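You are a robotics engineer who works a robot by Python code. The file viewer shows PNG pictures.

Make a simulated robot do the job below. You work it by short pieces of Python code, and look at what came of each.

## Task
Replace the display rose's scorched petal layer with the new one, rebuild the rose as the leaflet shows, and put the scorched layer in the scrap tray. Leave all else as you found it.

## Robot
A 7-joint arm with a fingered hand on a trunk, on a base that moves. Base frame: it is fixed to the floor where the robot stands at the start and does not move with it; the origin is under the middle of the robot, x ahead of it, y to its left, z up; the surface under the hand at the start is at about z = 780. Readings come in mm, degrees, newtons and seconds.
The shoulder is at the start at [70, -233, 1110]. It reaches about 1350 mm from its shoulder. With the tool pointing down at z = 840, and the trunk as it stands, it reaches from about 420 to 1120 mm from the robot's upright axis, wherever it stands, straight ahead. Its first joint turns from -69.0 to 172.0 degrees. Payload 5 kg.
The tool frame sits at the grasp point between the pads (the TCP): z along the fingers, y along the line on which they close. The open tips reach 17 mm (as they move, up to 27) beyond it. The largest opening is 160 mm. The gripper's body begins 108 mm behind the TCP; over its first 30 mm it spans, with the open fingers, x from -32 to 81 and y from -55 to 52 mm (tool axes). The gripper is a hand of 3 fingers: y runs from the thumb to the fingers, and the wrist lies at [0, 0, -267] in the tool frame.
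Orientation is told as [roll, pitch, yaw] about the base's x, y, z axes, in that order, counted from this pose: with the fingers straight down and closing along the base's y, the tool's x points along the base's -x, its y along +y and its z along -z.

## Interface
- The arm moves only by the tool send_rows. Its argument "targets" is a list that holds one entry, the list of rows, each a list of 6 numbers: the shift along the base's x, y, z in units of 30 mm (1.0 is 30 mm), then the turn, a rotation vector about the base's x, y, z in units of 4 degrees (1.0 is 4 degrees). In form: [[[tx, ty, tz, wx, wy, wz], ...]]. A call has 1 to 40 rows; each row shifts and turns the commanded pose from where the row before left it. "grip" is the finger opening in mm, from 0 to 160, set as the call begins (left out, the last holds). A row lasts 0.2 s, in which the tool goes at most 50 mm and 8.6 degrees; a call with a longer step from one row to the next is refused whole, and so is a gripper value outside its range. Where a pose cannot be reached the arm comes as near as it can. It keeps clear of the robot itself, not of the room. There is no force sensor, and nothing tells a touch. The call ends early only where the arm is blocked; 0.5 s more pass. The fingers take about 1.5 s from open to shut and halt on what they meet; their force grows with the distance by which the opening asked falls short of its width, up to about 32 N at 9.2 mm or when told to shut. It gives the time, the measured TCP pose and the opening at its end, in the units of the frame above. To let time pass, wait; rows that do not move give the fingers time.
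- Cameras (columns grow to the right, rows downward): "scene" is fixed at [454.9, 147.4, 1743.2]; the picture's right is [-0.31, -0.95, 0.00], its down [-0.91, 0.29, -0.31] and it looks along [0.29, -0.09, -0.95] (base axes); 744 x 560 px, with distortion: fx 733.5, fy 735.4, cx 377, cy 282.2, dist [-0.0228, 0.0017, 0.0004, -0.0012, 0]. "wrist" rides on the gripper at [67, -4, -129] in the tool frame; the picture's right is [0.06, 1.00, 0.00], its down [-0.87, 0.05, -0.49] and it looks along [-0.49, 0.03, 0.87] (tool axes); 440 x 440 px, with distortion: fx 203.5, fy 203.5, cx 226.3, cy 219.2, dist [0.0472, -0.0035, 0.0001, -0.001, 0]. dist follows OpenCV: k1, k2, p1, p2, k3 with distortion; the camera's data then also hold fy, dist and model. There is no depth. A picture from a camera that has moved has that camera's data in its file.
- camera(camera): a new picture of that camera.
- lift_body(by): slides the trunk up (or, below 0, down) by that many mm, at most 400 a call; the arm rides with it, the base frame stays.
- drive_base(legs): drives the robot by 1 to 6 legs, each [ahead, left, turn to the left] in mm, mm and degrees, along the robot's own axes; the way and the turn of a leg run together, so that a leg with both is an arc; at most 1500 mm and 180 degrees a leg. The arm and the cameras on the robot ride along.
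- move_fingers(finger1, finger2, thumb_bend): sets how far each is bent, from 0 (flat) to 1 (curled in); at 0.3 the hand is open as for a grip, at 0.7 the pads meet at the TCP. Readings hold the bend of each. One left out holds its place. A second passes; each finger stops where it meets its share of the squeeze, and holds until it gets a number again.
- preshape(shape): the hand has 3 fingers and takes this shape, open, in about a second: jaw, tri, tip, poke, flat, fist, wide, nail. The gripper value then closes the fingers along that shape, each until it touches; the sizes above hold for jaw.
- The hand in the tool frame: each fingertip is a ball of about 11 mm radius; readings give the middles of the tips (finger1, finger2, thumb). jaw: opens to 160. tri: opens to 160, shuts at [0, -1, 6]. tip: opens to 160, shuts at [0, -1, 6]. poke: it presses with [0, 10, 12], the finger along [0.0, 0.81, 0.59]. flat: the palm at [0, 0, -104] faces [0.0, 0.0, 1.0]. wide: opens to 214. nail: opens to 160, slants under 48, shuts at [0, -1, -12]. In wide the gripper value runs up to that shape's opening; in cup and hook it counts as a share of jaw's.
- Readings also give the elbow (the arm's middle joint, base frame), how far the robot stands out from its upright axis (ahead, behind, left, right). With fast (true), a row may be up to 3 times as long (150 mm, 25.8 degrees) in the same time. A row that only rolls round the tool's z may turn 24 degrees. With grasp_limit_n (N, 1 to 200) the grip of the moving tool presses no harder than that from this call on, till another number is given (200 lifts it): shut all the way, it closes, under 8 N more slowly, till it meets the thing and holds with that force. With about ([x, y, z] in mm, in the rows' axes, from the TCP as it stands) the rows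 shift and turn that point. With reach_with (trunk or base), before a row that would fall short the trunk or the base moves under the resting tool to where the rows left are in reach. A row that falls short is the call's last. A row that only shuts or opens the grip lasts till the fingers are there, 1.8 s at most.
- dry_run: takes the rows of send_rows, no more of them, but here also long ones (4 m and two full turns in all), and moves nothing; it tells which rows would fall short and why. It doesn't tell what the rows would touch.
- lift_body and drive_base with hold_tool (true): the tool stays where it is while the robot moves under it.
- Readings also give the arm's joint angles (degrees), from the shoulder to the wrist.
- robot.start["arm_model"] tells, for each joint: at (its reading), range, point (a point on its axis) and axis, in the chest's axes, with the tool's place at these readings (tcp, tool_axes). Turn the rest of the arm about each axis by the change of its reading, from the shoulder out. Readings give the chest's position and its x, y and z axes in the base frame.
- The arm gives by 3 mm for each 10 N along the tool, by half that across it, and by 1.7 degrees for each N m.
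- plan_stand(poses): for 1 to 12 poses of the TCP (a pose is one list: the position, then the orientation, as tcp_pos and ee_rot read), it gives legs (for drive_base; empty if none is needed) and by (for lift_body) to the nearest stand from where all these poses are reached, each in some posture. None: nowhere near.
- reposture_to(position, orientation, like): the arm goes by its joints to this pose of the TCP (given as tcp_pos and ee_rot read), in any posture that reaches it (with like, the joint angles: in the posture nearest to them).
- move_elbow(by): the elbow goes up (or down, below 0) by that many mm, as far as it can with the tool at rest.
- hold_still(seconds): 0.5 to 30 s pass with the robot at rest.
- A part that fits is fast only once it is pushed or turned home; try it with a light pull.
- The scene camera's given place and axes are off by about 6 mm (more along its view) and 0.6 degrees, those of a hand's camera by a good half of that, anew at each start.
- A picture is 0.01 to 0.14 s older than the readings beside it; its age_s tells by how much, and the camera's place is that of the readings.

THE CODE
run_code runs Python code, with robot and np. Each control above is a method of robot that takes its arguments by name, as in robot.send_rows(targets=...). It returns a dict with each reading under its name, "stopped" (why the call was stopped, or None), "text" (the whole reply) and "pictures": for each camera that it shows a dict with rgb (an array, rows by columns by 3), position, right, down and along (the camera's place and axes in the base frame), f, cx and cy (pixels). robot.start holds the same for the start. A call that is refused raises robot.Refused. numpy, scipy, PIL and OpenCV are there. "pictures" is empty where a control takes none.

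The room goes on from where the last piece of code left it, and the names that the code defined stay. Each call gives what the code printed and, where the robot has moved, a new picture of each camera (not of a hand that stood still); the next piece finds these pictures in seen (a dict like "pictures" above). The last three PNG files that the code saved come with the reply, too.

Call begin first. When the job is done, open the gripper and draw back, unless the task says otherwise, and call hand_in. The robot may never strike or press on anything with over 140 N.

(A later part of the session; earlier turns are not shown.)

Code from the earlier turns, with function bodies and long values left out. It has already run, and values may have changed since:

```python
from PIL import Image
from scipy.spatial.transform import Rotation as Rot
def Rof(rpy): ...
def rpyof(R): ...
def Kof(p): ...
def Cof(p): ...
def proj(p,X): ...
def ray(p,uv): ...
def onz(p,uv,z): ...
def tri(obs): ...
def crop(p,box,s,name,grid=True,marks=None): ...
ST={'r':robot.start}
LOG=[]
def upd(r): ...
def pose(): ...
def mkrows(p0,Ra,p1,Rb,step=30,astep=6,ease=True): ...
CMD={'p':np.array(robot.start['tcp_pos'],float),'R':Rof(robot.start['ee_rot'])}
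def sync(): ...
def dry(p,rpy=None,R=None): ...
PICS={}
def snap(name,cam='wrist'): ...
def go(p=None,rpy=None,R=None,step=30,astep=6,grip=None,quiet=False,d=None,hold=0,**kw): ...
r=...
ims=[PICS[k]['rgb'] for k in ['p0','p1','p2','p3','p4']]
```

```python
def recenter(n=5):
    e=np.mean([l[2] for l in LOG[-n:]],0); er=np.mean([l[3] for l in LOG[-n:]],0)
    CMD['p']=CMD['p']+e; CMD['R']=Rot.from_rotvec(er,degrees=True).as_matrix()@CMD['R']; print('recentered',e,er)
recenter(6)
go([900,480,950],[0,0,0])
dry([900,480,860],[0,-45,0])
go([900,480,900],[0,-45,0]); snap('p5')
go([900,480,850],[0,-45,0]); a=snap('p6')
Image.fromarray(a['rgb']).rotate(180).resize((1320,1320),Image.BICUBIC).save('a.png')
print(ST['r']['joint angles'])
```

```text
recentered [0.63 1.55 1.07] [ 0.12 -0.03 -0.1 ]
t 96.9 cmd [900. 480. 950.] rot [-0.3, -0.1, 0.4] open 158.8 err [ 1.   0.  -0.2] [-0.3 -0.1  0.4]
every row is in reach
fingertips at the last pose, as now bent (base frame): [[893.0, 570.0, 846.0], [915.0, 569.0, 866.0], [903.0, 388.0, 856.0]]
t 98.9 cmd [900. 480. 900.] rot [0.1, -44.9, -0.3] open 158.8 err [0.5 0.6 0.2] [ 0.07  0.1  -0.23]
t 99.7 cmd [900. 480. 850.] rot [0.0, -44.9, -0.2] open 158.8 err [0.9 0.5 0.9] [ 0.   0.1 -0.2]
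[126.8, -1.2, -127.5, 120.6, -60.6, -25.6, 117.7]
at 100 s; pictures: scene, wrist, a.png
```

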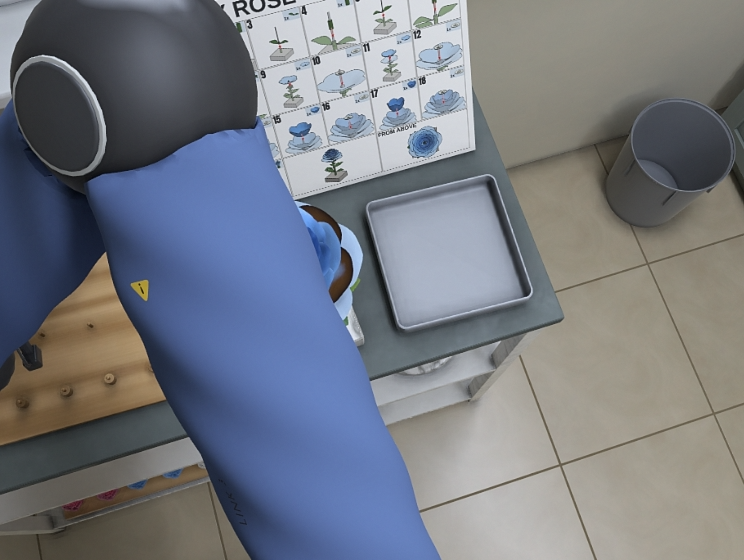

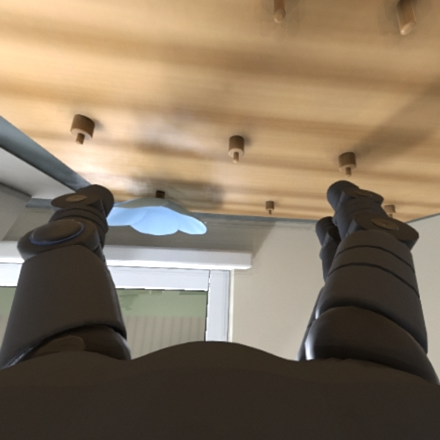

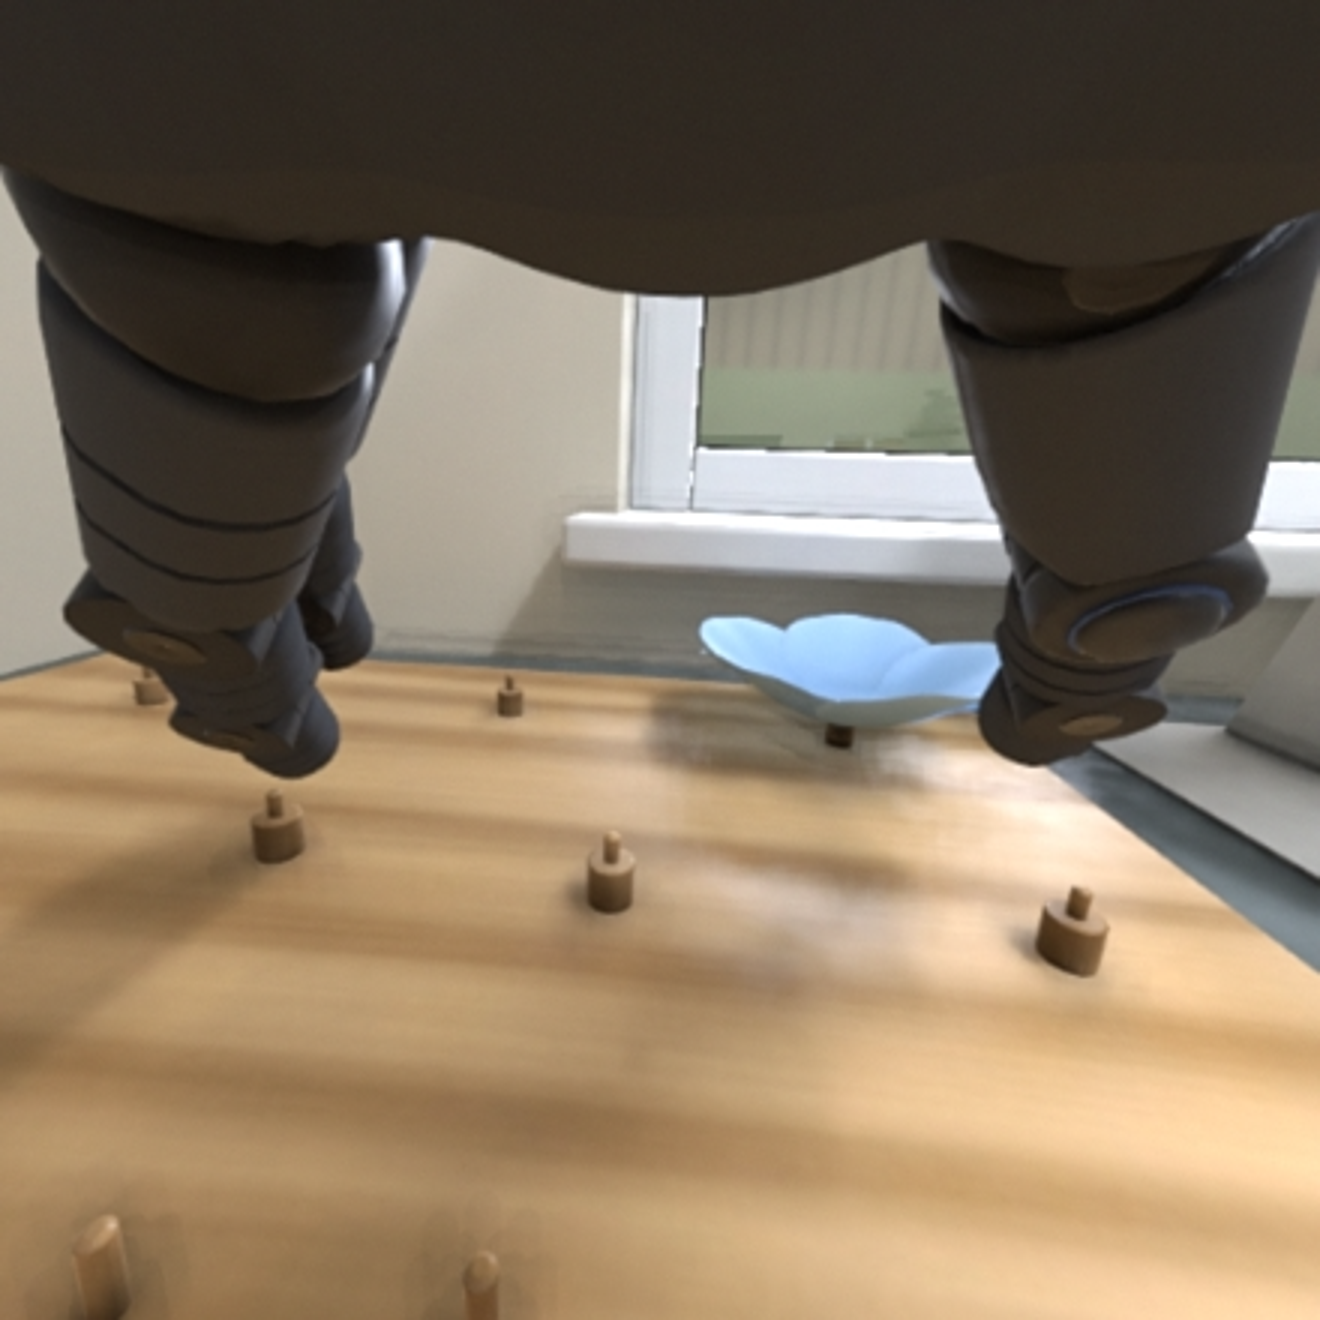

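```python
go([790,480,855],[0,-45,0]); snap('p7')
go([790,480,900],[0,-45,0])
go([990,440,900],[0,-45,0]); 
go([1000,440,875],[0,-45,0]); a=snap('p8')
go([900,480,920],[0,0,0])
print(ST['r']['text'])
Image.fromarray(a['rgb']).rotate(180).resize((1320,1320),Image.BICUBIC).save('a.png')
Image.fromarray(PICS['p7']['rgb']).rotate(180).resize((1320,1320),Image.BICUBIC).save('b.png')
```

```text
t 100.9 cmd [790. 480. 855.] rot [-0.3, -44.9, 0.1] open 158.8 err [-0.3 -1.5  0.1] [-0.21  0.1  -0.11]
t 102.2 cmd [790. 480. 900.] rot [-0.3, -44.9, 0.2] open 158.8 err [-0.8 -1.5  1.4] [-0.21  0.1  -0.01]
t 104.2 cmd [990. 440. 900.] rot [-0.4, -44.7, 0.1] open 158.8 err [ 0.5 -0.6  1.4] [-0.28  0.3  -0.18]
t 105.5 cmd [1000.  440.  875.] rot [-0.5, -44.8, 0.2] open 158.8 err [ 0.9 -1.3 -0.2] [-0.35  0.2  -0.15]
t 107.5 cmd [900. 480. 920.] rot [-0.4, -0.1, 0.0] open 158.8 err [ 0.9 -0.6 -0.5] [-0.4 -0.1 -0. ]
time_s: 107.5
tcp_pos: [900.9, 479.4, 919.5]
ee_rot: [-0.4, -0.1, 0.0]
opening: 158.8
shape: jaw
bend: [0.3, 0.3, 0.3]
fingertips: [[15.0, 89.8, 6.5], [-15.1, 89.7, 6.8], [0.1, -91.9, 5.1]]
joint angles: [124.7, 7.6, -118.8, 96.0, -63.3, 31.4, 86.6]
elbow: [689.6, 117.3, 1415.7]
joints allow a turn about the tool's z of: [90.0, -270.0]
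trunk travel left (down, up): [-500.0, 440.0]
robot x, y, heading: [152.4, 395.5, -0.1]
stands out: [803.0, 280.0, 280.0, 359.0]
chest position: [156.9, 393.0, 1110.3]
chest axes: [[1.0, -0.0072, -0.005], [0.0072, 1.0, 0.0015], [0.0049, -0.0016, 1.0]]
at 108 s; pictures: scene, wrist, a.png, b.png
```

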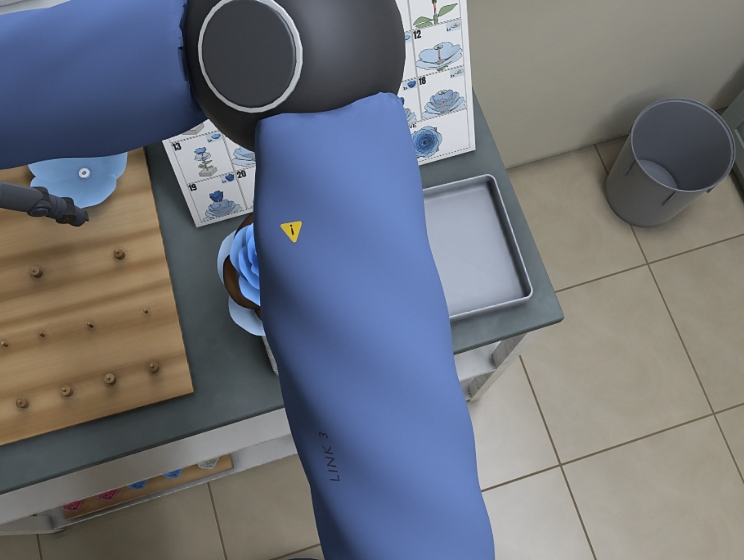

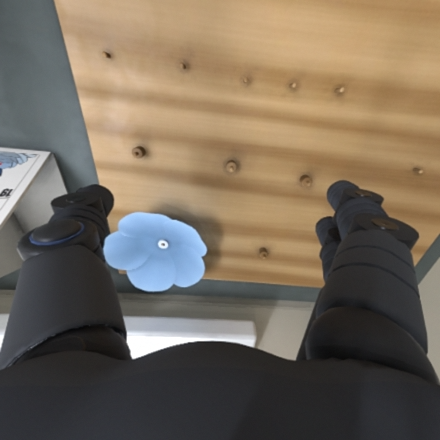

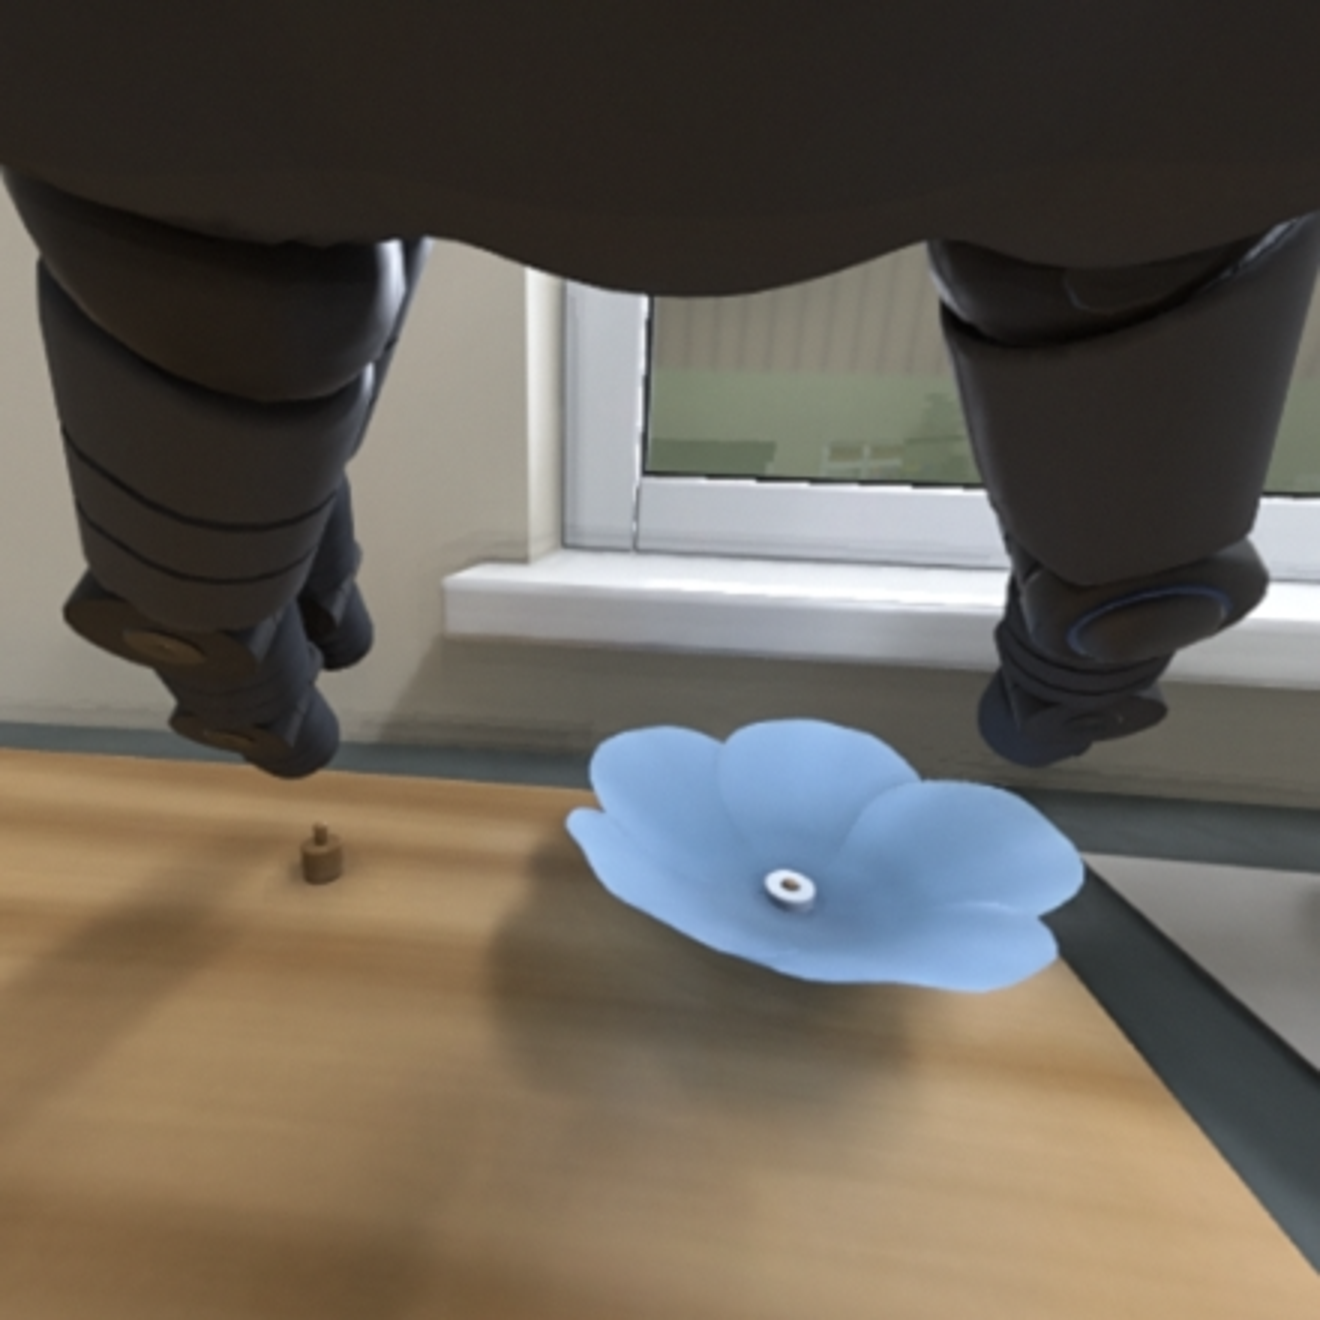

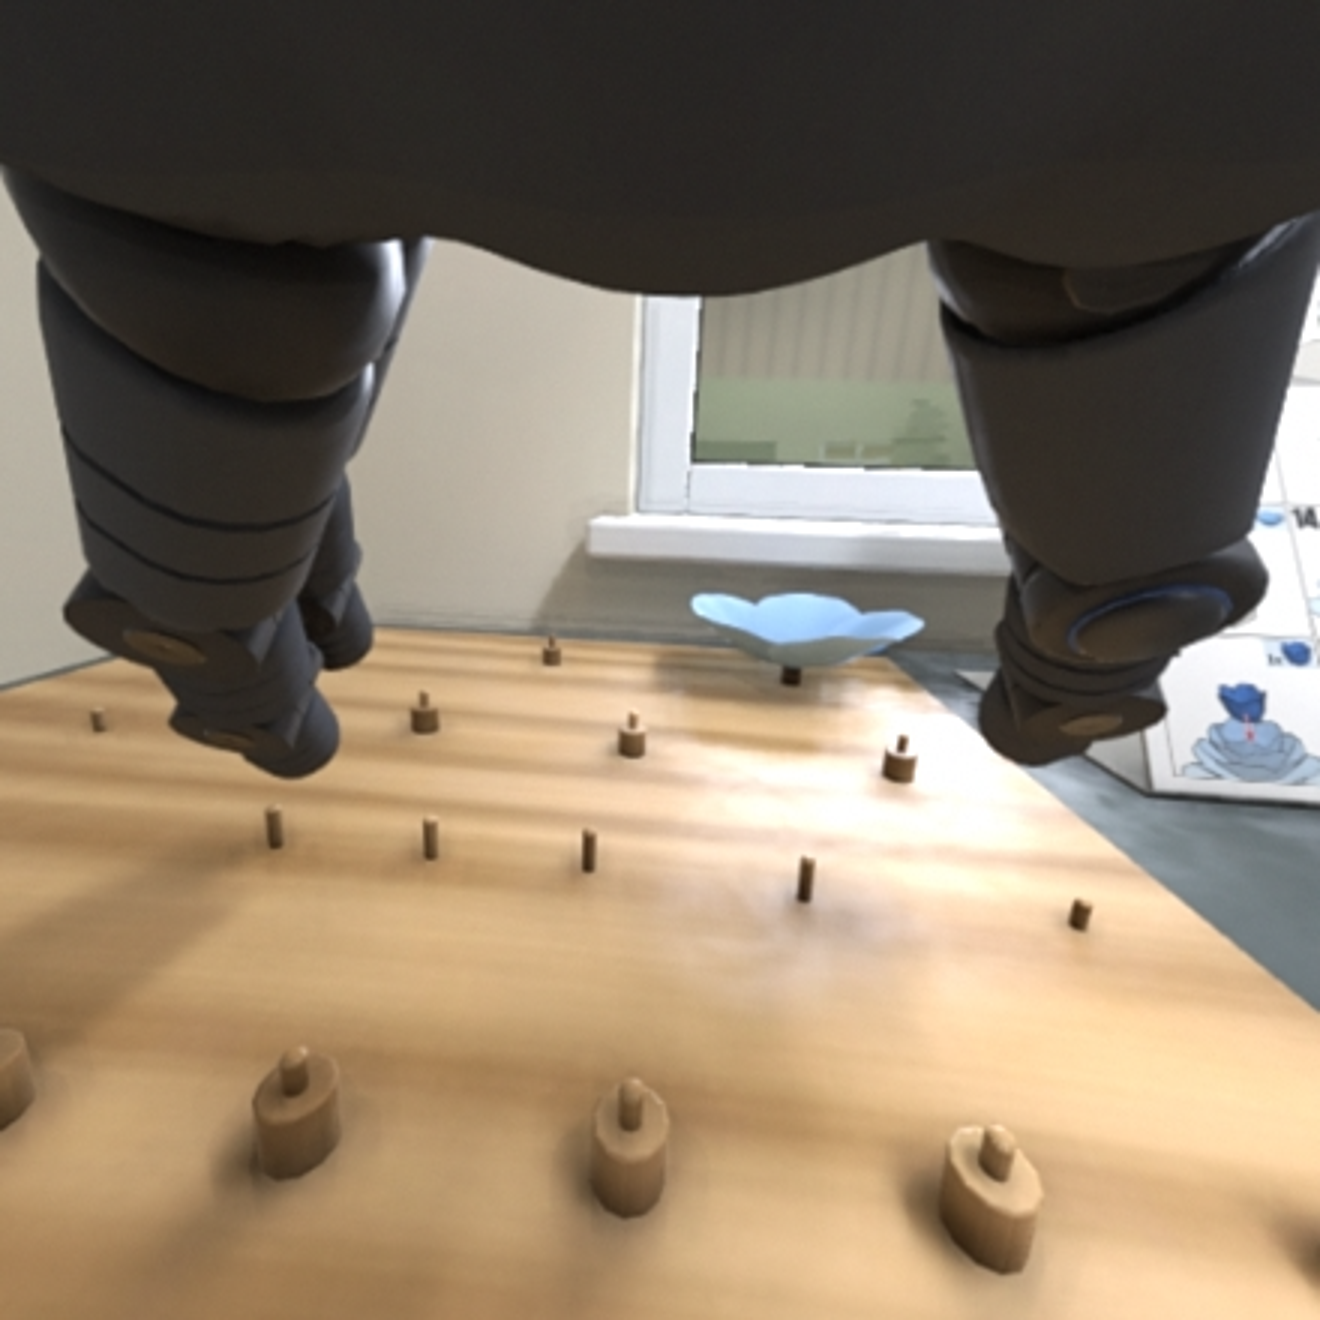

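```python
snap('c0')
go([920,500,900],[0,0,-60],astep=8); snap('c1')
go([920,500,900],[0,0,0],astep=8); 
go([920,500,900],[0,0,90],astep=8); snap('c2')
go([900,500,900],[0,0,175],astep=8); snap('c3')
go([800,480,900],[0,0,175],astep=8); snap('c4')
go([800,480,900],[0,0,90],astep=8); snap('c5')
go([800,480,900],[0,0,0],astep=8); snap('c6')
ims=[PICS[k]['rgb'] for k in ['c1','c2','c3','c4','c5','c6']]
Image.fromarray(np.vstack([np.hstack(ims[:3]),np.hstack(ims[3:])])).save('a.png')
```

```text
t 109.7 cmd [920. 500. 900.] rot [-0.3, 0.3, -59.7] open 158.8 err [ 2.3 -1.2 -0.5] [0.11 0.41 0.3 ]
t 111.7 cmd [920. 500. 900.] rot [-0.1, 0.0, 0.0] open 158.8 err [ 0.9  0.1 -0.4] [-0.1  0.   0. ]
t 114.8 cmd [920. 500. 900.] rot [-0.4, 0.0, 90.1] open 158.8 err [ 0.6 -0.2 -1.8] [ 0.  -0.4  0.1]
t 117.4 cmd [900. 500. 900.] rot [-0.5, -0.1, 175.3] open 158.8 err [-0.3  0.2  0.4] [0.51 0.06 0.3 ]
t 118.6 cmd [800. 480. 900.] rot [-0.4, -0.1, 175.0] open 158.8 err [ 0.6 -0.5  0.9] [ 0.41  0.06 -0.  ]
t 121.4 cmd [800. 480. 900.] rot [-0.1, 0.2, 90.1] open 158.8 err [ 0.8 -1.1 -0.3] [-0.2 -0.1  0.1]
t 124.2 cmd [800. 480. 900.] rot [-0.1, 0.0, 0.1] open 158.8 err [ 1.2 -0.6 -0.7] [-0.1 -0.   0.1]
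at 124 s; pictures: scene, wrist, a.png
```

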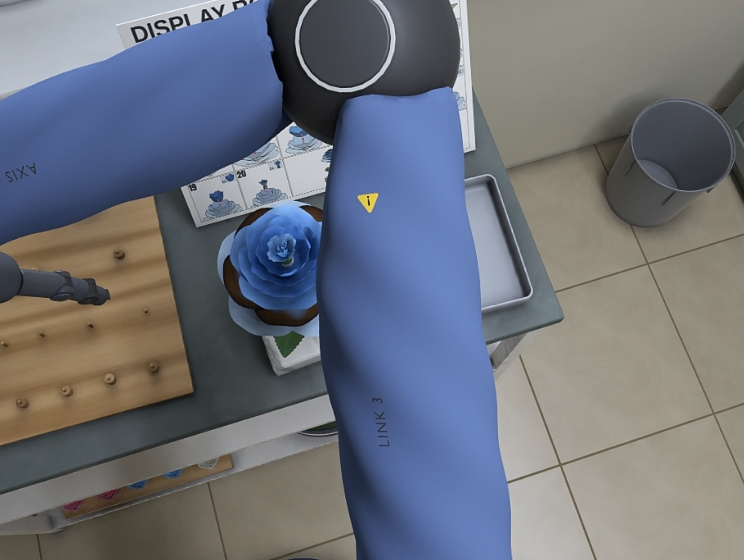

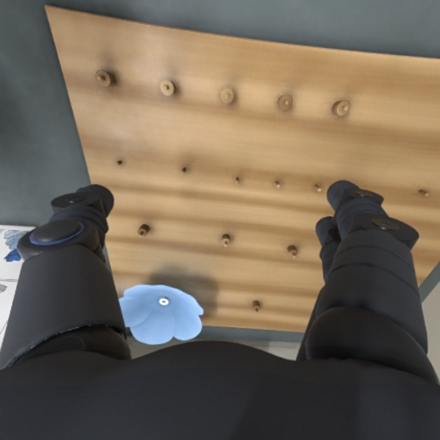

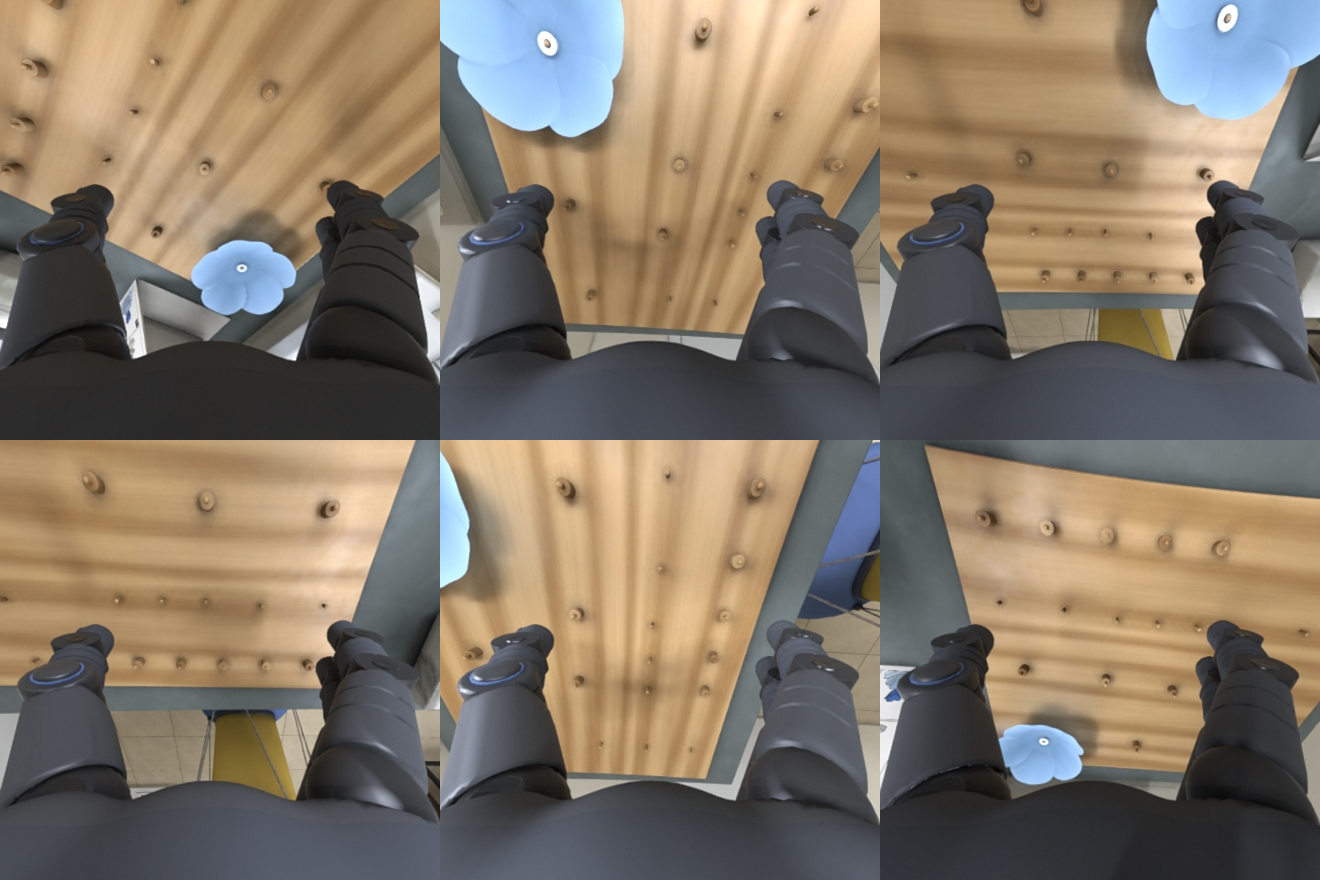

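```python
from PIL import ImageDraw
W=[p for k,p in PICS.items() if p['f']<300]
tt=np.array([Rof(p['rot']).T@(p['position']-p['tcp']) for p in W]); print(tt.mean(0),tt.std(0))
RR=Rot.from_matrix([Rof(p['rot']).T@Cof(p).T for p in W]); HE0=dict(t=tt.mean(0),R=RR.mean().as_matrix()); print(HE0['R'],(RR*RR.mean().inv()).as_rotvec(degrees=True).std(0))
def r3(x,y): return (439-(x+.5)/3+.5,439-(y+.5)/3+.5)
def h2(x,y): return ((x%880+.5)/2-.5,(y+.5)/2-.5)
G={}
G['A1']=tri([(PICS['p6'],r3(1080,890)),(PICS['p7'],r3(902,737)),(PICS['p2'],h2(344,322))])
G['A2']=tri([(PICS['p6'],r3(612,835)),(PICS['p7'],r3(633,715)),(PICS['p2'],h2(542,350))])
G['A3']=tri([(PICS['p6'],r3(275,793)),(PICS['p7'],r3(423,693)),(PICS['p3'],h2(1372,367))])
G['B2']=tri([(PICS['p8'],r3(320,826)),(PICS['p4'],(275,185)),(PICS['p3'],h2(1305,527))])
G['N']=tri([(PICS['p8'],r3(790,886)),(PICS['p4'],(151,166)),(PICS['c2'],(107,43))])
G['F2']=tri([(PICS['p7'],r3(998,1132)),(PICS['p0'],h2(328,201))])
G['F3']=tri([(PICS['p7'],r3(631,1085)),(PICS['p0'],h2(449,215))])
G['F4']=tri([(PICS['p7'],r3(295,1053)),(PICS['p0'],h2(565,228))])
G['F1']=tri([(PICS['c5'],(319,49)),(PICS['p0'],h2(201,185))])
G['F5']=tri([(PICS['c5'],(267,253)),(PICS['p0'],h2(679,239))])
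G['P1']=tri([(PICS['p7'],r3(1081,903)),(PICS['p2'],h2(296,117))])
G['P2']=tri([(PICS['p7'],r3(807,860)),(PICS['p2'],h2(457,137))])
G['P3']=tri([(PICS['p7'],r3(589,832)),(PICS['p2'],h2(593,167))])
G['P4']=tri([(PICS['p7'],r3(430,820)),(PICS['p2'],h2(696,176))])
G['P5']=tri([(PICS['p7'],r3(274,808)),(PICS['p2'],h2(801,185))])
G['C']=tri([(PICS['p0'],h2(97,48)),(PICS['p1'],h2(1121,198)),(PICS['c5'],(379,-1))][:2])
for k,v in G.items(): print(k,v)
```

```text
[  66.01   -4.22 -127.63] [1.26 0.93 0.84]
[[ 0.06 -0.87 -0.49]
 [ 1.    0.05  0.03]
 [ 0.   -0.49  0.87]] [0.08 0.09 0.08]
A1 (array([893.78, 374.04, 804.98]), [array([-3. , -2.8]), array([-0.3,  0.8]), array([1.5, 1.3])])
A2 (array([902.22, 484.22, 804.54]), [array([-1.3, -3.3]), array([-1.2,  1. ]), array([2.3, 0.9])])
A3 (array([914.01, 581.74, 804.7 ]), [array([ 3.4, -2.6]), array([-0.4,  0.8]), array([-1.2,  1.2])])
B2 (array([1040.49,  545.52,  801.71]), [array([ 1.8, -2.7]), array([0.8, 0.1]), array([-1.4,  1.7])])
N (array([1025.26,  394.66,  806.3 ]), [array([2.2, 1.7]), array([2.2, 0.8]), array([ 1.5, -6.5])])
F2 (array([727.89, 420.22, 806.29]), [array([-3.1, -0.8]), array([1.3, 0.7])])
F3 (array([729.24, 476.06, 807.08]), [array([-1.5, -0.1]), array([0.8, 0. ])])
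F4 (array([731.46, 531.24, 806.48]), [array([-0.5,  0.1]), array([ 0.2, -0.1])])
F1 (array([729.03, 366.96, 805.33]), [array([ 6.2, -5.9]), array([6. , 4.8])])
F5 (array([735.44, 595.24, 792.37]), [array([ 0.9, -1.1]), array([1.3, 1.4])])
P1 (array([807.  , 356.03, 792.42]), [array([-0.7, -0.1]), array([0.5, 0.4])])
P2 (array([809.6 , 429.19, 797.15]), [array([-1.5, -0.3]), array([1.3, 0.6])])
P3 (array([816.82, 493.04, 796.74]), [array([-1.2, -0.4]), array([1.2, 0.1])])
P4 (array([818.01, 541.83, 796.65]), [array([-1.3, -0.6]), array([ 1.6, -0.1])])
P5 (array([819.75, 590.78, 796.85]), [array([-1.1, -0.5]), array([ 1.5, -0.3])])
C (array([680.05, 322.67, 785.2 ]), [array([ 0.2, -0.2]), array([-0.2,  0.2])])
at 124 s; pictures: none, as the robot has not moved
```

```python
HE=dict(t=HE0['t'].copy(),R=HE0['R'].copy())
# commanded pose offsets for pictures taken before recentering
for k in ['b1','p0','p1','p2','p3','p4']:
    PICS[k]['cp']=PICS[k]['cp']+np.array([0.63,1.55,1.07]); PICS[k]['cR']=Rot.from_rotvec([.12,-.03,-.1],degrees=True).as_matrix()@PICS[k]['cR']
def camof(p,he=None,dp=None,dr=None):
    he=he or HE
    P_,R_=p['cp'],p['cR']
    if dp is not None: P_=P_+dp
    if dr is not None: R_=Rot.from_rotvec(dr,degrees=True).as_matrix()@R_
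    q=dict(p); C=R_@he['R']; q['position']=P_+R_@he['t']; q['right'],q['down'],q['along']=C.T
    return q
X={k:v[0] for k,v in G.items()}
X['F5']=np.array([733,587,806.])
def sheet(items,name,h=12,s=8,ncol=8):
    tiles=[]
    for lab,p,uv in items:
        cx,cy=int(round(uv[0])),int(round(uv[1]))
        im=Image.fromarray(p['rgb']).crop((cx-h,cy-h,cx+h+1,cy+h+1))
        a=np.array(im).astype(float); lo,hi=np.percentile(a,[0.5,99.8]); a=np.clip((a-lo)/(hi-lo+1e-6)*255,0,255).astype(np.uint8)
        im=Image.fromarray(a).resize(((2*h+1)*s,(2*h+1)*s),Image.BICUBIC); d=ImageDraw.Draw(im)
        Xc=(uv[0]-cx+h+.5)*s;Yc=(uv[1]-cy+h+.5)*s
        d.ellipse([Xc-1.5,Yc-1.5,Xc+1.5,Yc+1.5],fill=(255,0,0))
        d.rectangle([0,0,110,11],fill=(0,0,0)); d.text((1,0),lab,fill=(255,255,0))
        tiles.append(im)
    w=(2*h+1)*s; n=len(tiles); out=Image.new('RGB',(w*min(ncol,n),w*((n+ncol-1)//ncol)))
    for i,t in enumerate(tiles): out.paste(t,((i%ncol)*w,(i//ncol)*w))
    out.save(name)
    return [(lab,int(round(uv[0]))-h-(i%ncol)*(2*h+1),int(round(uv[1]))-h-(i//ncol)*(2*h+1)) for i,(lab,p,uv) in enumerate(items)]
def visible(p,uv):
    u,v=uv
    if not(8<u<432 and 8<v<335): return False
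    c=p['rgb'][int(v)-5:int(v)+6,int(u)-5:int(u)+6].reshape(-1,3).astype(float)
    return np.mean((c.max(1)<110)&(c[:,2]>=c[:,0]-4))<0.1
items=[]
for k in ['p0','p1','p2','p3','p4','p6','p7','p8','c1','c2','c3','c4','c5']:
    q=camof(PICS[k])
    for f in ['A1','A2','A3','B2','N','F1','F3','F5','P2']:
        if (X[f]-q['position'])@q['along']<20: continue
        uv=proj(q,X[f])[0]
        if visible(q,uv): items.append((k+' '+f,q,uv))
print(len(items))
SH1=sheet(items[:40],'a.png'); SH2=sheet(items[40:],'b.png')
```

```text
80
at 124 s; pictures: a.png, b.png
```

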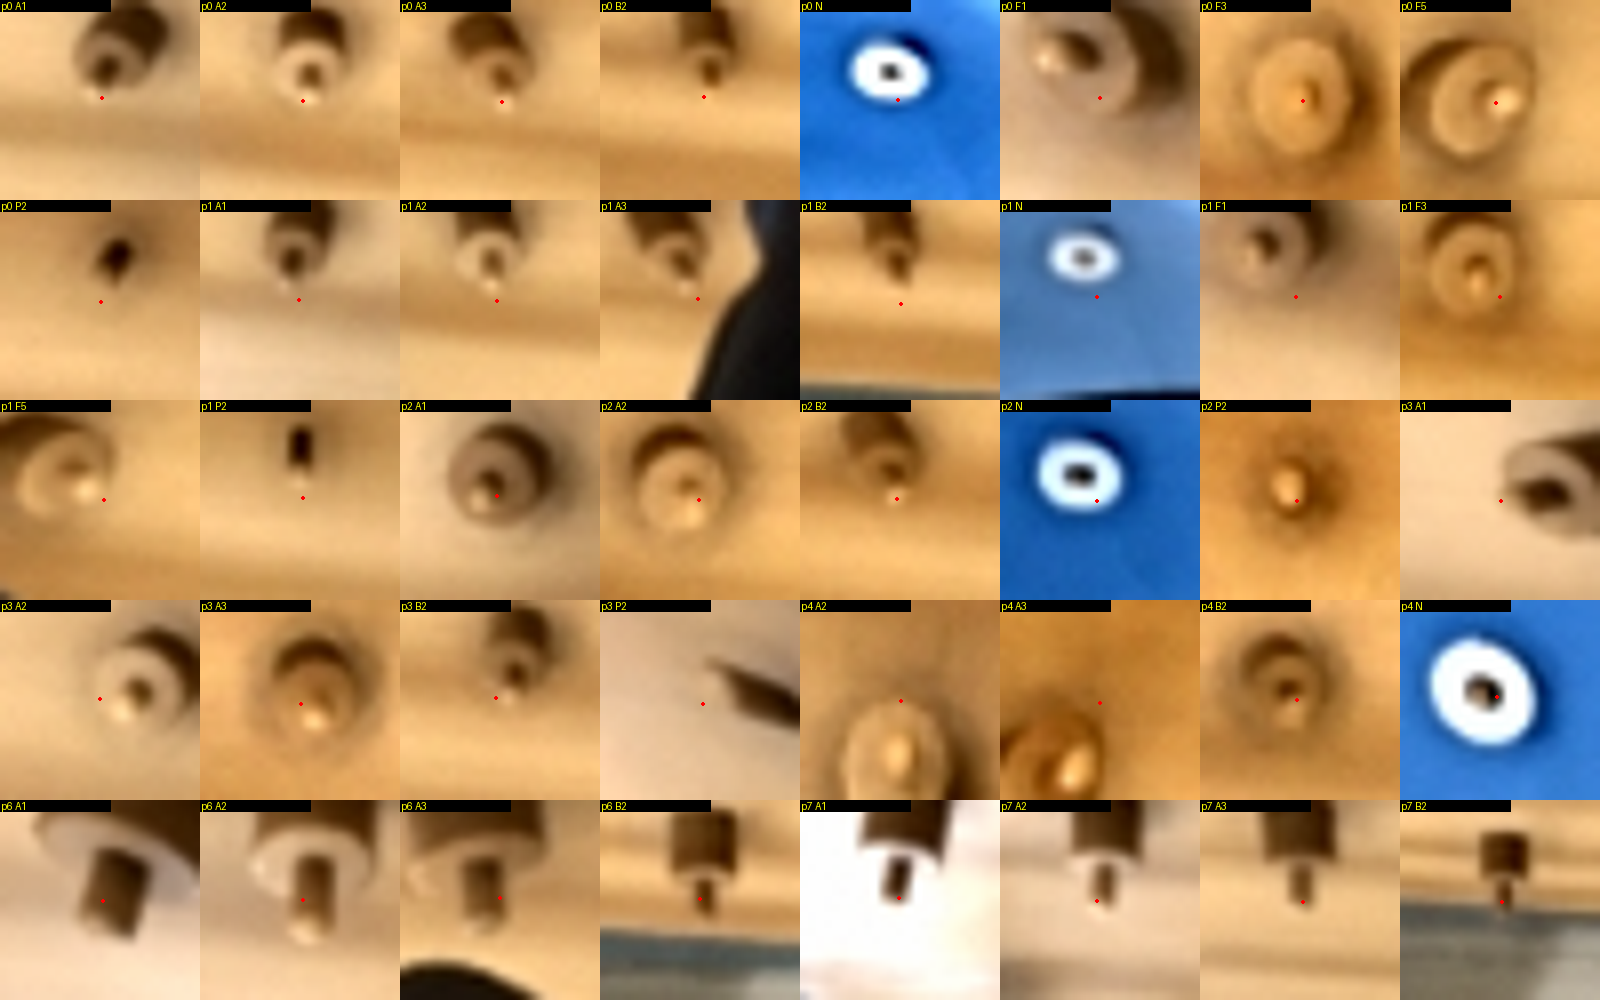

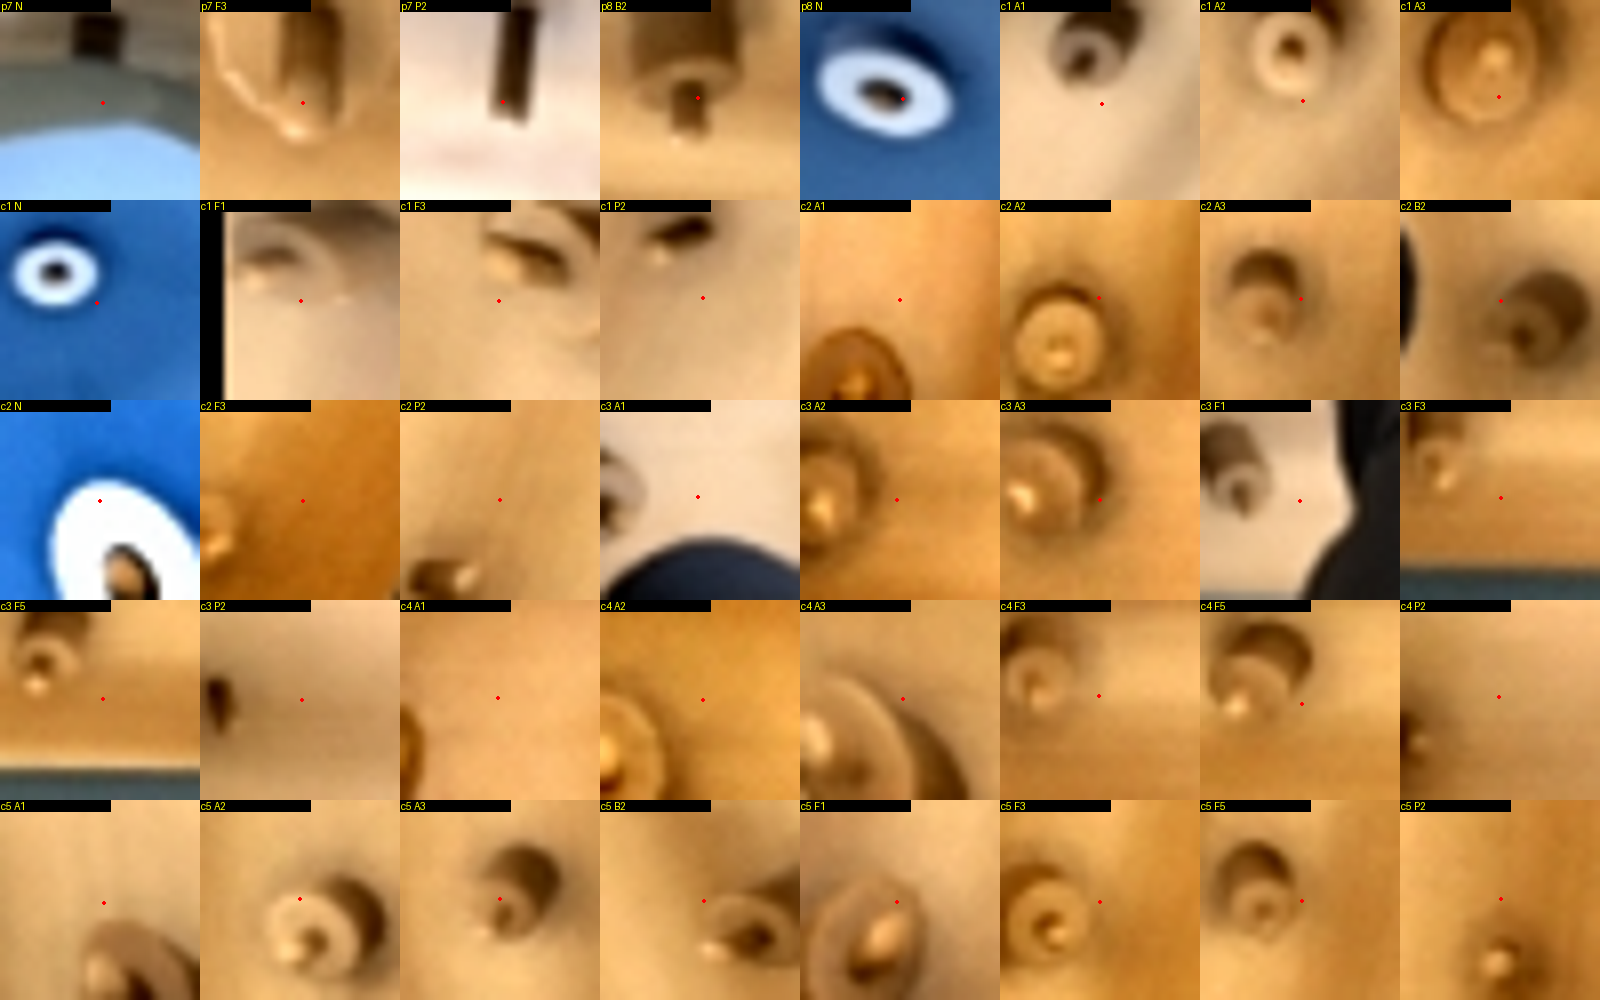

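```python
from scipy.optimize import least_squares
def fromsheet(SH,marks,s=8):
    out=[]; D={l:(a,b) for l,a,b in SH}
    for l,(x,y) in marks.items():
        a,b=D[l]; k,f=l.split(); out.append((k,f,np.array([a+x/s-.5,b+y/s-.5])))
    return out
m1={'p0 A1':(110,60),'p0 A2':(311,68),'p0 A3':(497,68),'p0 B2':(708,62),'p0 N':(890,72),'p0 F1':(1088,55),'p0 F3':(1300,97),'p0 F5':(1479,103),
'p1 A1':(296,252),'p1 A2':(490,256),'p1 A3':(679,255),'p1 B2':(896,256),'p1 N':(1084,258),'p1 F1':(1268,242),'p1 F3':(1476,270),
'p1 F5':(66,473),'p2 A1':(493,481),'p2 A2':(684,488),'p2 B2':(889,466),'p2 N':(1080,475),'p3 A1':(1560,490),
'p3 A2':(140,686),'p3 A3':(313,704),'p3 B2':(518,667),'p4 A2':(895,762),'p4 A3':(1056,765),'p4 B2':(1290,690),'p4 N':(1483,692),
'p6 A1':(125,858),'p6 A2':(315,866),'p6 A3':(478,866),'p6 B2':(704,882),'p7 A1':(901,859),'p7 A2':(1104,866),'p7 A3':(1299,866),'p7 B2':(1504,882)}
m2={'p8 B2':(688,86),'p8 N':(884,94),'c1 A1':(1086,56),'c1 A2':(1291,52),'c1 A3':(1487,66),'c1 N':(56,273),'c2 A2':(1059,342),'c2 A3':(1265,311),'c2 B2':(1528,332),
'c2 N':(130,578),'c3 A2':(820,492),'c3 A3':(1040,484),'c3 F1':(1241,487),'c3 F3':(1441,460),'c3 F5':(45,661),'c4 F3':(1039,679),'c4 F5':(1250,688),
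'c5 A2':(313,934),'c5 A3':(508,910),'c5 B2':(758,931),'c5 F1':(870,955),'c5 F3':(1048,919),'c5 F5':(1263,906)}
OBS=fromsheet(SH1,m1)+fromsheet(SH2,m2)
def BA(OBS,X,sp=0.5,sr=0.15,spx=0.3,fitK=False,verbose=True):
    ks=sorted({o[0] for o in OBS}); fs=sorted({o[1] for o in OBS})
    def unpack(x):
        he=dict(t=HE0['t']+x[:3],R=Rot.from_rotvec(x[3:6],degrees=True).as_matrix()@HE0['R'])
        Xs={f:x[10+3*i:13+3*i] for i,f in enumerate(fs)}; o=10+3*len(fs)
        D={k:x[o+6*i:o+6*i+6] for i,k in enumerate(ks)}
        return he,Xs,D,x[6:10]
    def res(x):
        he,Xs,D,dk=unpack(x); Q={k:camof(PICS[k],he,D[k][:3],D[k][3:]) for k in ks}
        for q in Q.values():
            q['f']=203.5+dk[0];q['fy']=203.5+dk[0];q['cx']=226.3+dk[1];q['cy']=219.2+dk[2];q['dist']=np.array([0.0472+dk[3]/100,-0.0035,0.0001,-0.001,0])
        r=[(proj(Q[k],Xs[f])[0]-uv)/spx for k,f,uv in OBS]
        return np.concatenate(r+[np.r_[D[k][:3]/sp,D[k][3:]/sr] for k in ks]+[x[:3]/10,x[3:6]/2,dk/(3 if fitK else 1e-3)])
    x0=np.r_[np.zeros(10),np.concatenate([X[f] for f in fs]),np.zeros(6*len(ks))]
    s=least_squares(res,x0,loss='soft_l1',f_scale=2)
    he,Xs,D,dk=unpack(s.x); r=s.fun[:2*len(OBS)].reshape(-1,2)*spx
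    sd=np.sqrt(np.diag(np.linalg.inv(s.jac.T@s.jac)))
    print('cost',s.cost,'rms px',r.std(),'he',s.x[:10],'sd',sd[:10])
    if verbose:
        for f in fs: print(f,Xs[f])
        for k in ks: print(k,D[k],'read',PICS[k]['tcp']-PICS[k]['cp'],Rot.from_matrix(Rof(PICS[k]['rot'])@PICS[k]['cR'].T).as_rotvec(degrees=True))
        print([(o[0],o[1],rr) for o,rr in zip(OBS,r) if np.abs(rr).max()>.7])
    return he,Xs,D,dk
o=BA(OBS,X); o2=BA(OBS,X,fitK=True,verbose=False)
```

```text
cost 27.991171882406626 rms px 0.17269045677563702 he [ 3.25  4.07 -7.27 -0.18 -0.05 -0.03 -0.   -0.    0.    0.  ] sd [0.51 0.47 0.74 0.1  0.11 0.12 0.   0.   0.   0.  ]
A1 [891.82 375.74 799.23]
A2 [901.54 490.14 798.86]
A3 [914.84 589.9  798.82]
B2 [1038.93  552.57  799.  ]
F1 [721.76 365.81 800.52]
F3 [726.24 480.57 799.83]
F5 [730.6  596.5  799.33]
N [1023.63  395.4   805.  ]
c1 [ 0.3  -0.06  0.08 -0.03 -0.01  0.26] read [ 2.3 -1.2 -0.5] [0.11 0.41 0.3 ]
c2 [ 0.27 -0.37  0.4  -0.05 -0.15  0.01] read [ 0.6 -0.2 -1.8] [ 0.  -0.4  0.1]
c3 [-0.56  0.21  0.11  0.02  0.01  0.24] read [-0.3  0.2  0.4] [0.51 0.06 0.3 ]
c4 [ 0.02 -0.12  0.11 -0.01  0.01 -0.01] read [ 0.6 -0.5  0.9] [ 0.41  0.06 -0.  ]
c5 [ 0.09  0.12 -0.36  0.    0.07 -0.06] read [ 0.8 -1.1 -0.3] [-0.2 -0.1  0.1]
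p0 [ 0.18 -0.05 -0.29  0.01  0.1  -0.07] read [-0.43  0.05 -0.27] [-0.02  0.03 -0.1 ]
p1 [-0.16  0.23  0.37  0.11 -0.12 -0.05] read [-0.23 -0.35  0.53] [ 0.08 -0.17  0.  ]
p2 [-0.04  0.17 -0.07  0.05  0.01 -0.07] read [ 0.67  1.05 -0.27] [-0.02  0.03  0.1 ]
p3 [-0.12 -0.19  0.26 -0.13  0.02 -0.05] read [-0.03 -0.85  0.73] [-0.12 -0.07 -0.  ]
p4 [-0.15  0.54 -0.25  0.06  0.01 -0.1 ] read [-0.93 -0.25 -0.17] [0.08 0.13 0.1 ]
p6 [ 0.31 -0.1  -0.52 -0.    0.03 -0.01] read [0.9 0.5 0.9] [ 0.   0.1 -0.2]
p7 [-0.2  -0.12  0.16  0.06 -0.05 -0.01] read [-0.3 -1.5  0.1] [-0.21  0.1  -0.11]
p8 [ 0.01 -0.22 -0.05 -0.07  0.01  0.01] read [ 0.9 -1.3 -0.2] [-0.35  0.2  -0.15]
[('p3', 'A2', array([0.02, 0.76]))]
cost 27.02313816834041 rms px 0.1697178767565747 he [ 1.93  3.97 -5.82 -0.14  0.19 -0.01 -1.78 -0.26 -0.71 -0.07] sd [1.17 0.59 1.5  0.11 0.25 0.12 1.47 0.44 0.87 0.33]
at 124 s; pictures: none, as the robot has not moved
```

```python
HE,XB,_,_=o
def snap(name,cam='wrist'):
    r=robot.camera(camera=cam); p=dict(r['pictures'][cam]); p['tcp']=np.array(ST['r']['tcp_pos']); p['rot']=np.array(ST['r']['ee_rot']); p['cp']=CMD['p'].copy(); p['cR']=CMD['R'].copy(); p['tips']=np.array(ST['r']['fingertips']); p['cam']=cam; p['q']=ST['r']['joint angles']
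    if cam=='wrist': p=camof(p)
    PICS[name]=p; return p
go([800,480,1150],[0,0,0])
go([731,155,1150],[0,0,0])
go([731,155,1085],[0,0,0],hold=2); snap('t0')
print(ST['r']['text'])
go([731,155,1085],[0,0,-85],astep=8,hold=2); snap('t270')
go([731,155,1085],[0,0,0],astep=8)
go([731,155,1085],[0,0,90],astep=8,hold=2); snap('t90')
go([731,155,1085],[0,0,180],astep=8,hold=2); snap('t180')
go([731,155,1085],[0,0,90],astep=8)
go([731,155,1085],[0,0,0],astep=8)
go([800,155,1085],[0,0,0],hold=2); snap('tc')
ims=[crop(PICS[k],(130,70,310,250),4,None) for k in ['t0','t90','t180','t270']]
out=Image.new('RGB',(1440,1440))
for i,t in enumerate(ims): out.paste(t,((i%2)*720,(i//2)*720))
out.save('a.png')
```

```text
t 127.0 cmd [ 800.  480. 1150.] rot [-0.1, 0.2, 0.4] open 158.8 err [ 1.3 -0.1  0.6] [-0.1  0.2  0.4]
t 130.0 cmd [ 731.  155. 1150.] rot [-0.1, 0.2, 0.4] open 158.8 err [-0.7 -0.1 -0.1] [-0.1  0.2  0.4]
t 131.7 cmd [ 731.  155. 1085.] rot [-0.1, 0.2, 0.4] open 158.8 err [-0.6 -0.3 -0.2] [-0.1  0.2  0.4]
time_s: 131.7
tcp_pos: [730.4, 154.7, 1084.8]
ee_rot: [-0.1, 0.2, 0.4]
opening: 158.8
shape: jaw
bend: [0.3, 0.3, 0.3]
fingertips: [[15.0, 89.8, 6.5], [-15.1, 89.7, 6.8], [0.1, -91.9, 5.1]]
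joint angles: [151.3, 40.7, -125.6, 123.3, -74.2, 40.9, 73.0]
elbow: [450.2, -183.9, 1491.8]
joints allow a turn about the tool's z of: [100.0, -240.0]
trunk travel left (down, up): [-500.0, 440.0]
robot x, y, heading: [152.5, 395.6, -0.1]
stands out: [643.0, 280.0, 280.0, 679.0]
chest position: [154.5, 390.9, 1109.5]
chest axes: [[1.0, -0.007, -0.0032], [0.0071, 1.0, 0.004], [0.0032, -0.0041, 1.0]]
t 134.4 cmd [ 731.  155. 1085.] rot [-0.4, 0.2, -85.0] open 158.8 err [ 0.7 -1.   0.7] [0.16 0.42 0.  ]
t 137.0 cmd [ 731.  155. 1085.] rot [-0.1, 0.2, 0.5] open 158.8 err [-0.3  0.   0.2] [-0.1  0.2  0.5]
t 140.0 cmd [ 731.  155. 1085.] rot [0.0, 0.0, 90.3] open 158.8 err [ 1.3 -0.9 -0.1] [0.  0.  0.3]
t 143.1 cmd [ 731.  155. 1085.] rot [-0.5, -0.1, 179.8] open 158.8 err [ 0.4 -0.6 -0.4] [ 0.5  0.1 -0.2]
t 145.9 cmd [ 731.  155. 1085.] rot [0.1, -0.2, 89.9] open 158.8 err [ 0.4 -0.9  0.6] [ 0.2  0.1 -0.1]
t 148.7 cmd [ 731.  155. 1085.] rot [-0.2, 0.1, 0.0] open 158.8 err [ 0.6 -0.6  0. ] [-0.2  0.1  0. ]
t 149.8 cmd [ 800.  155. 1085.] rot [-0.2, 0.1, 0.1] open 158.8 err [ 0.  -0.5 -0.1] [-0.2  0.1  0.1]
at 150 s; pictures: scene, wrist, a.png
```

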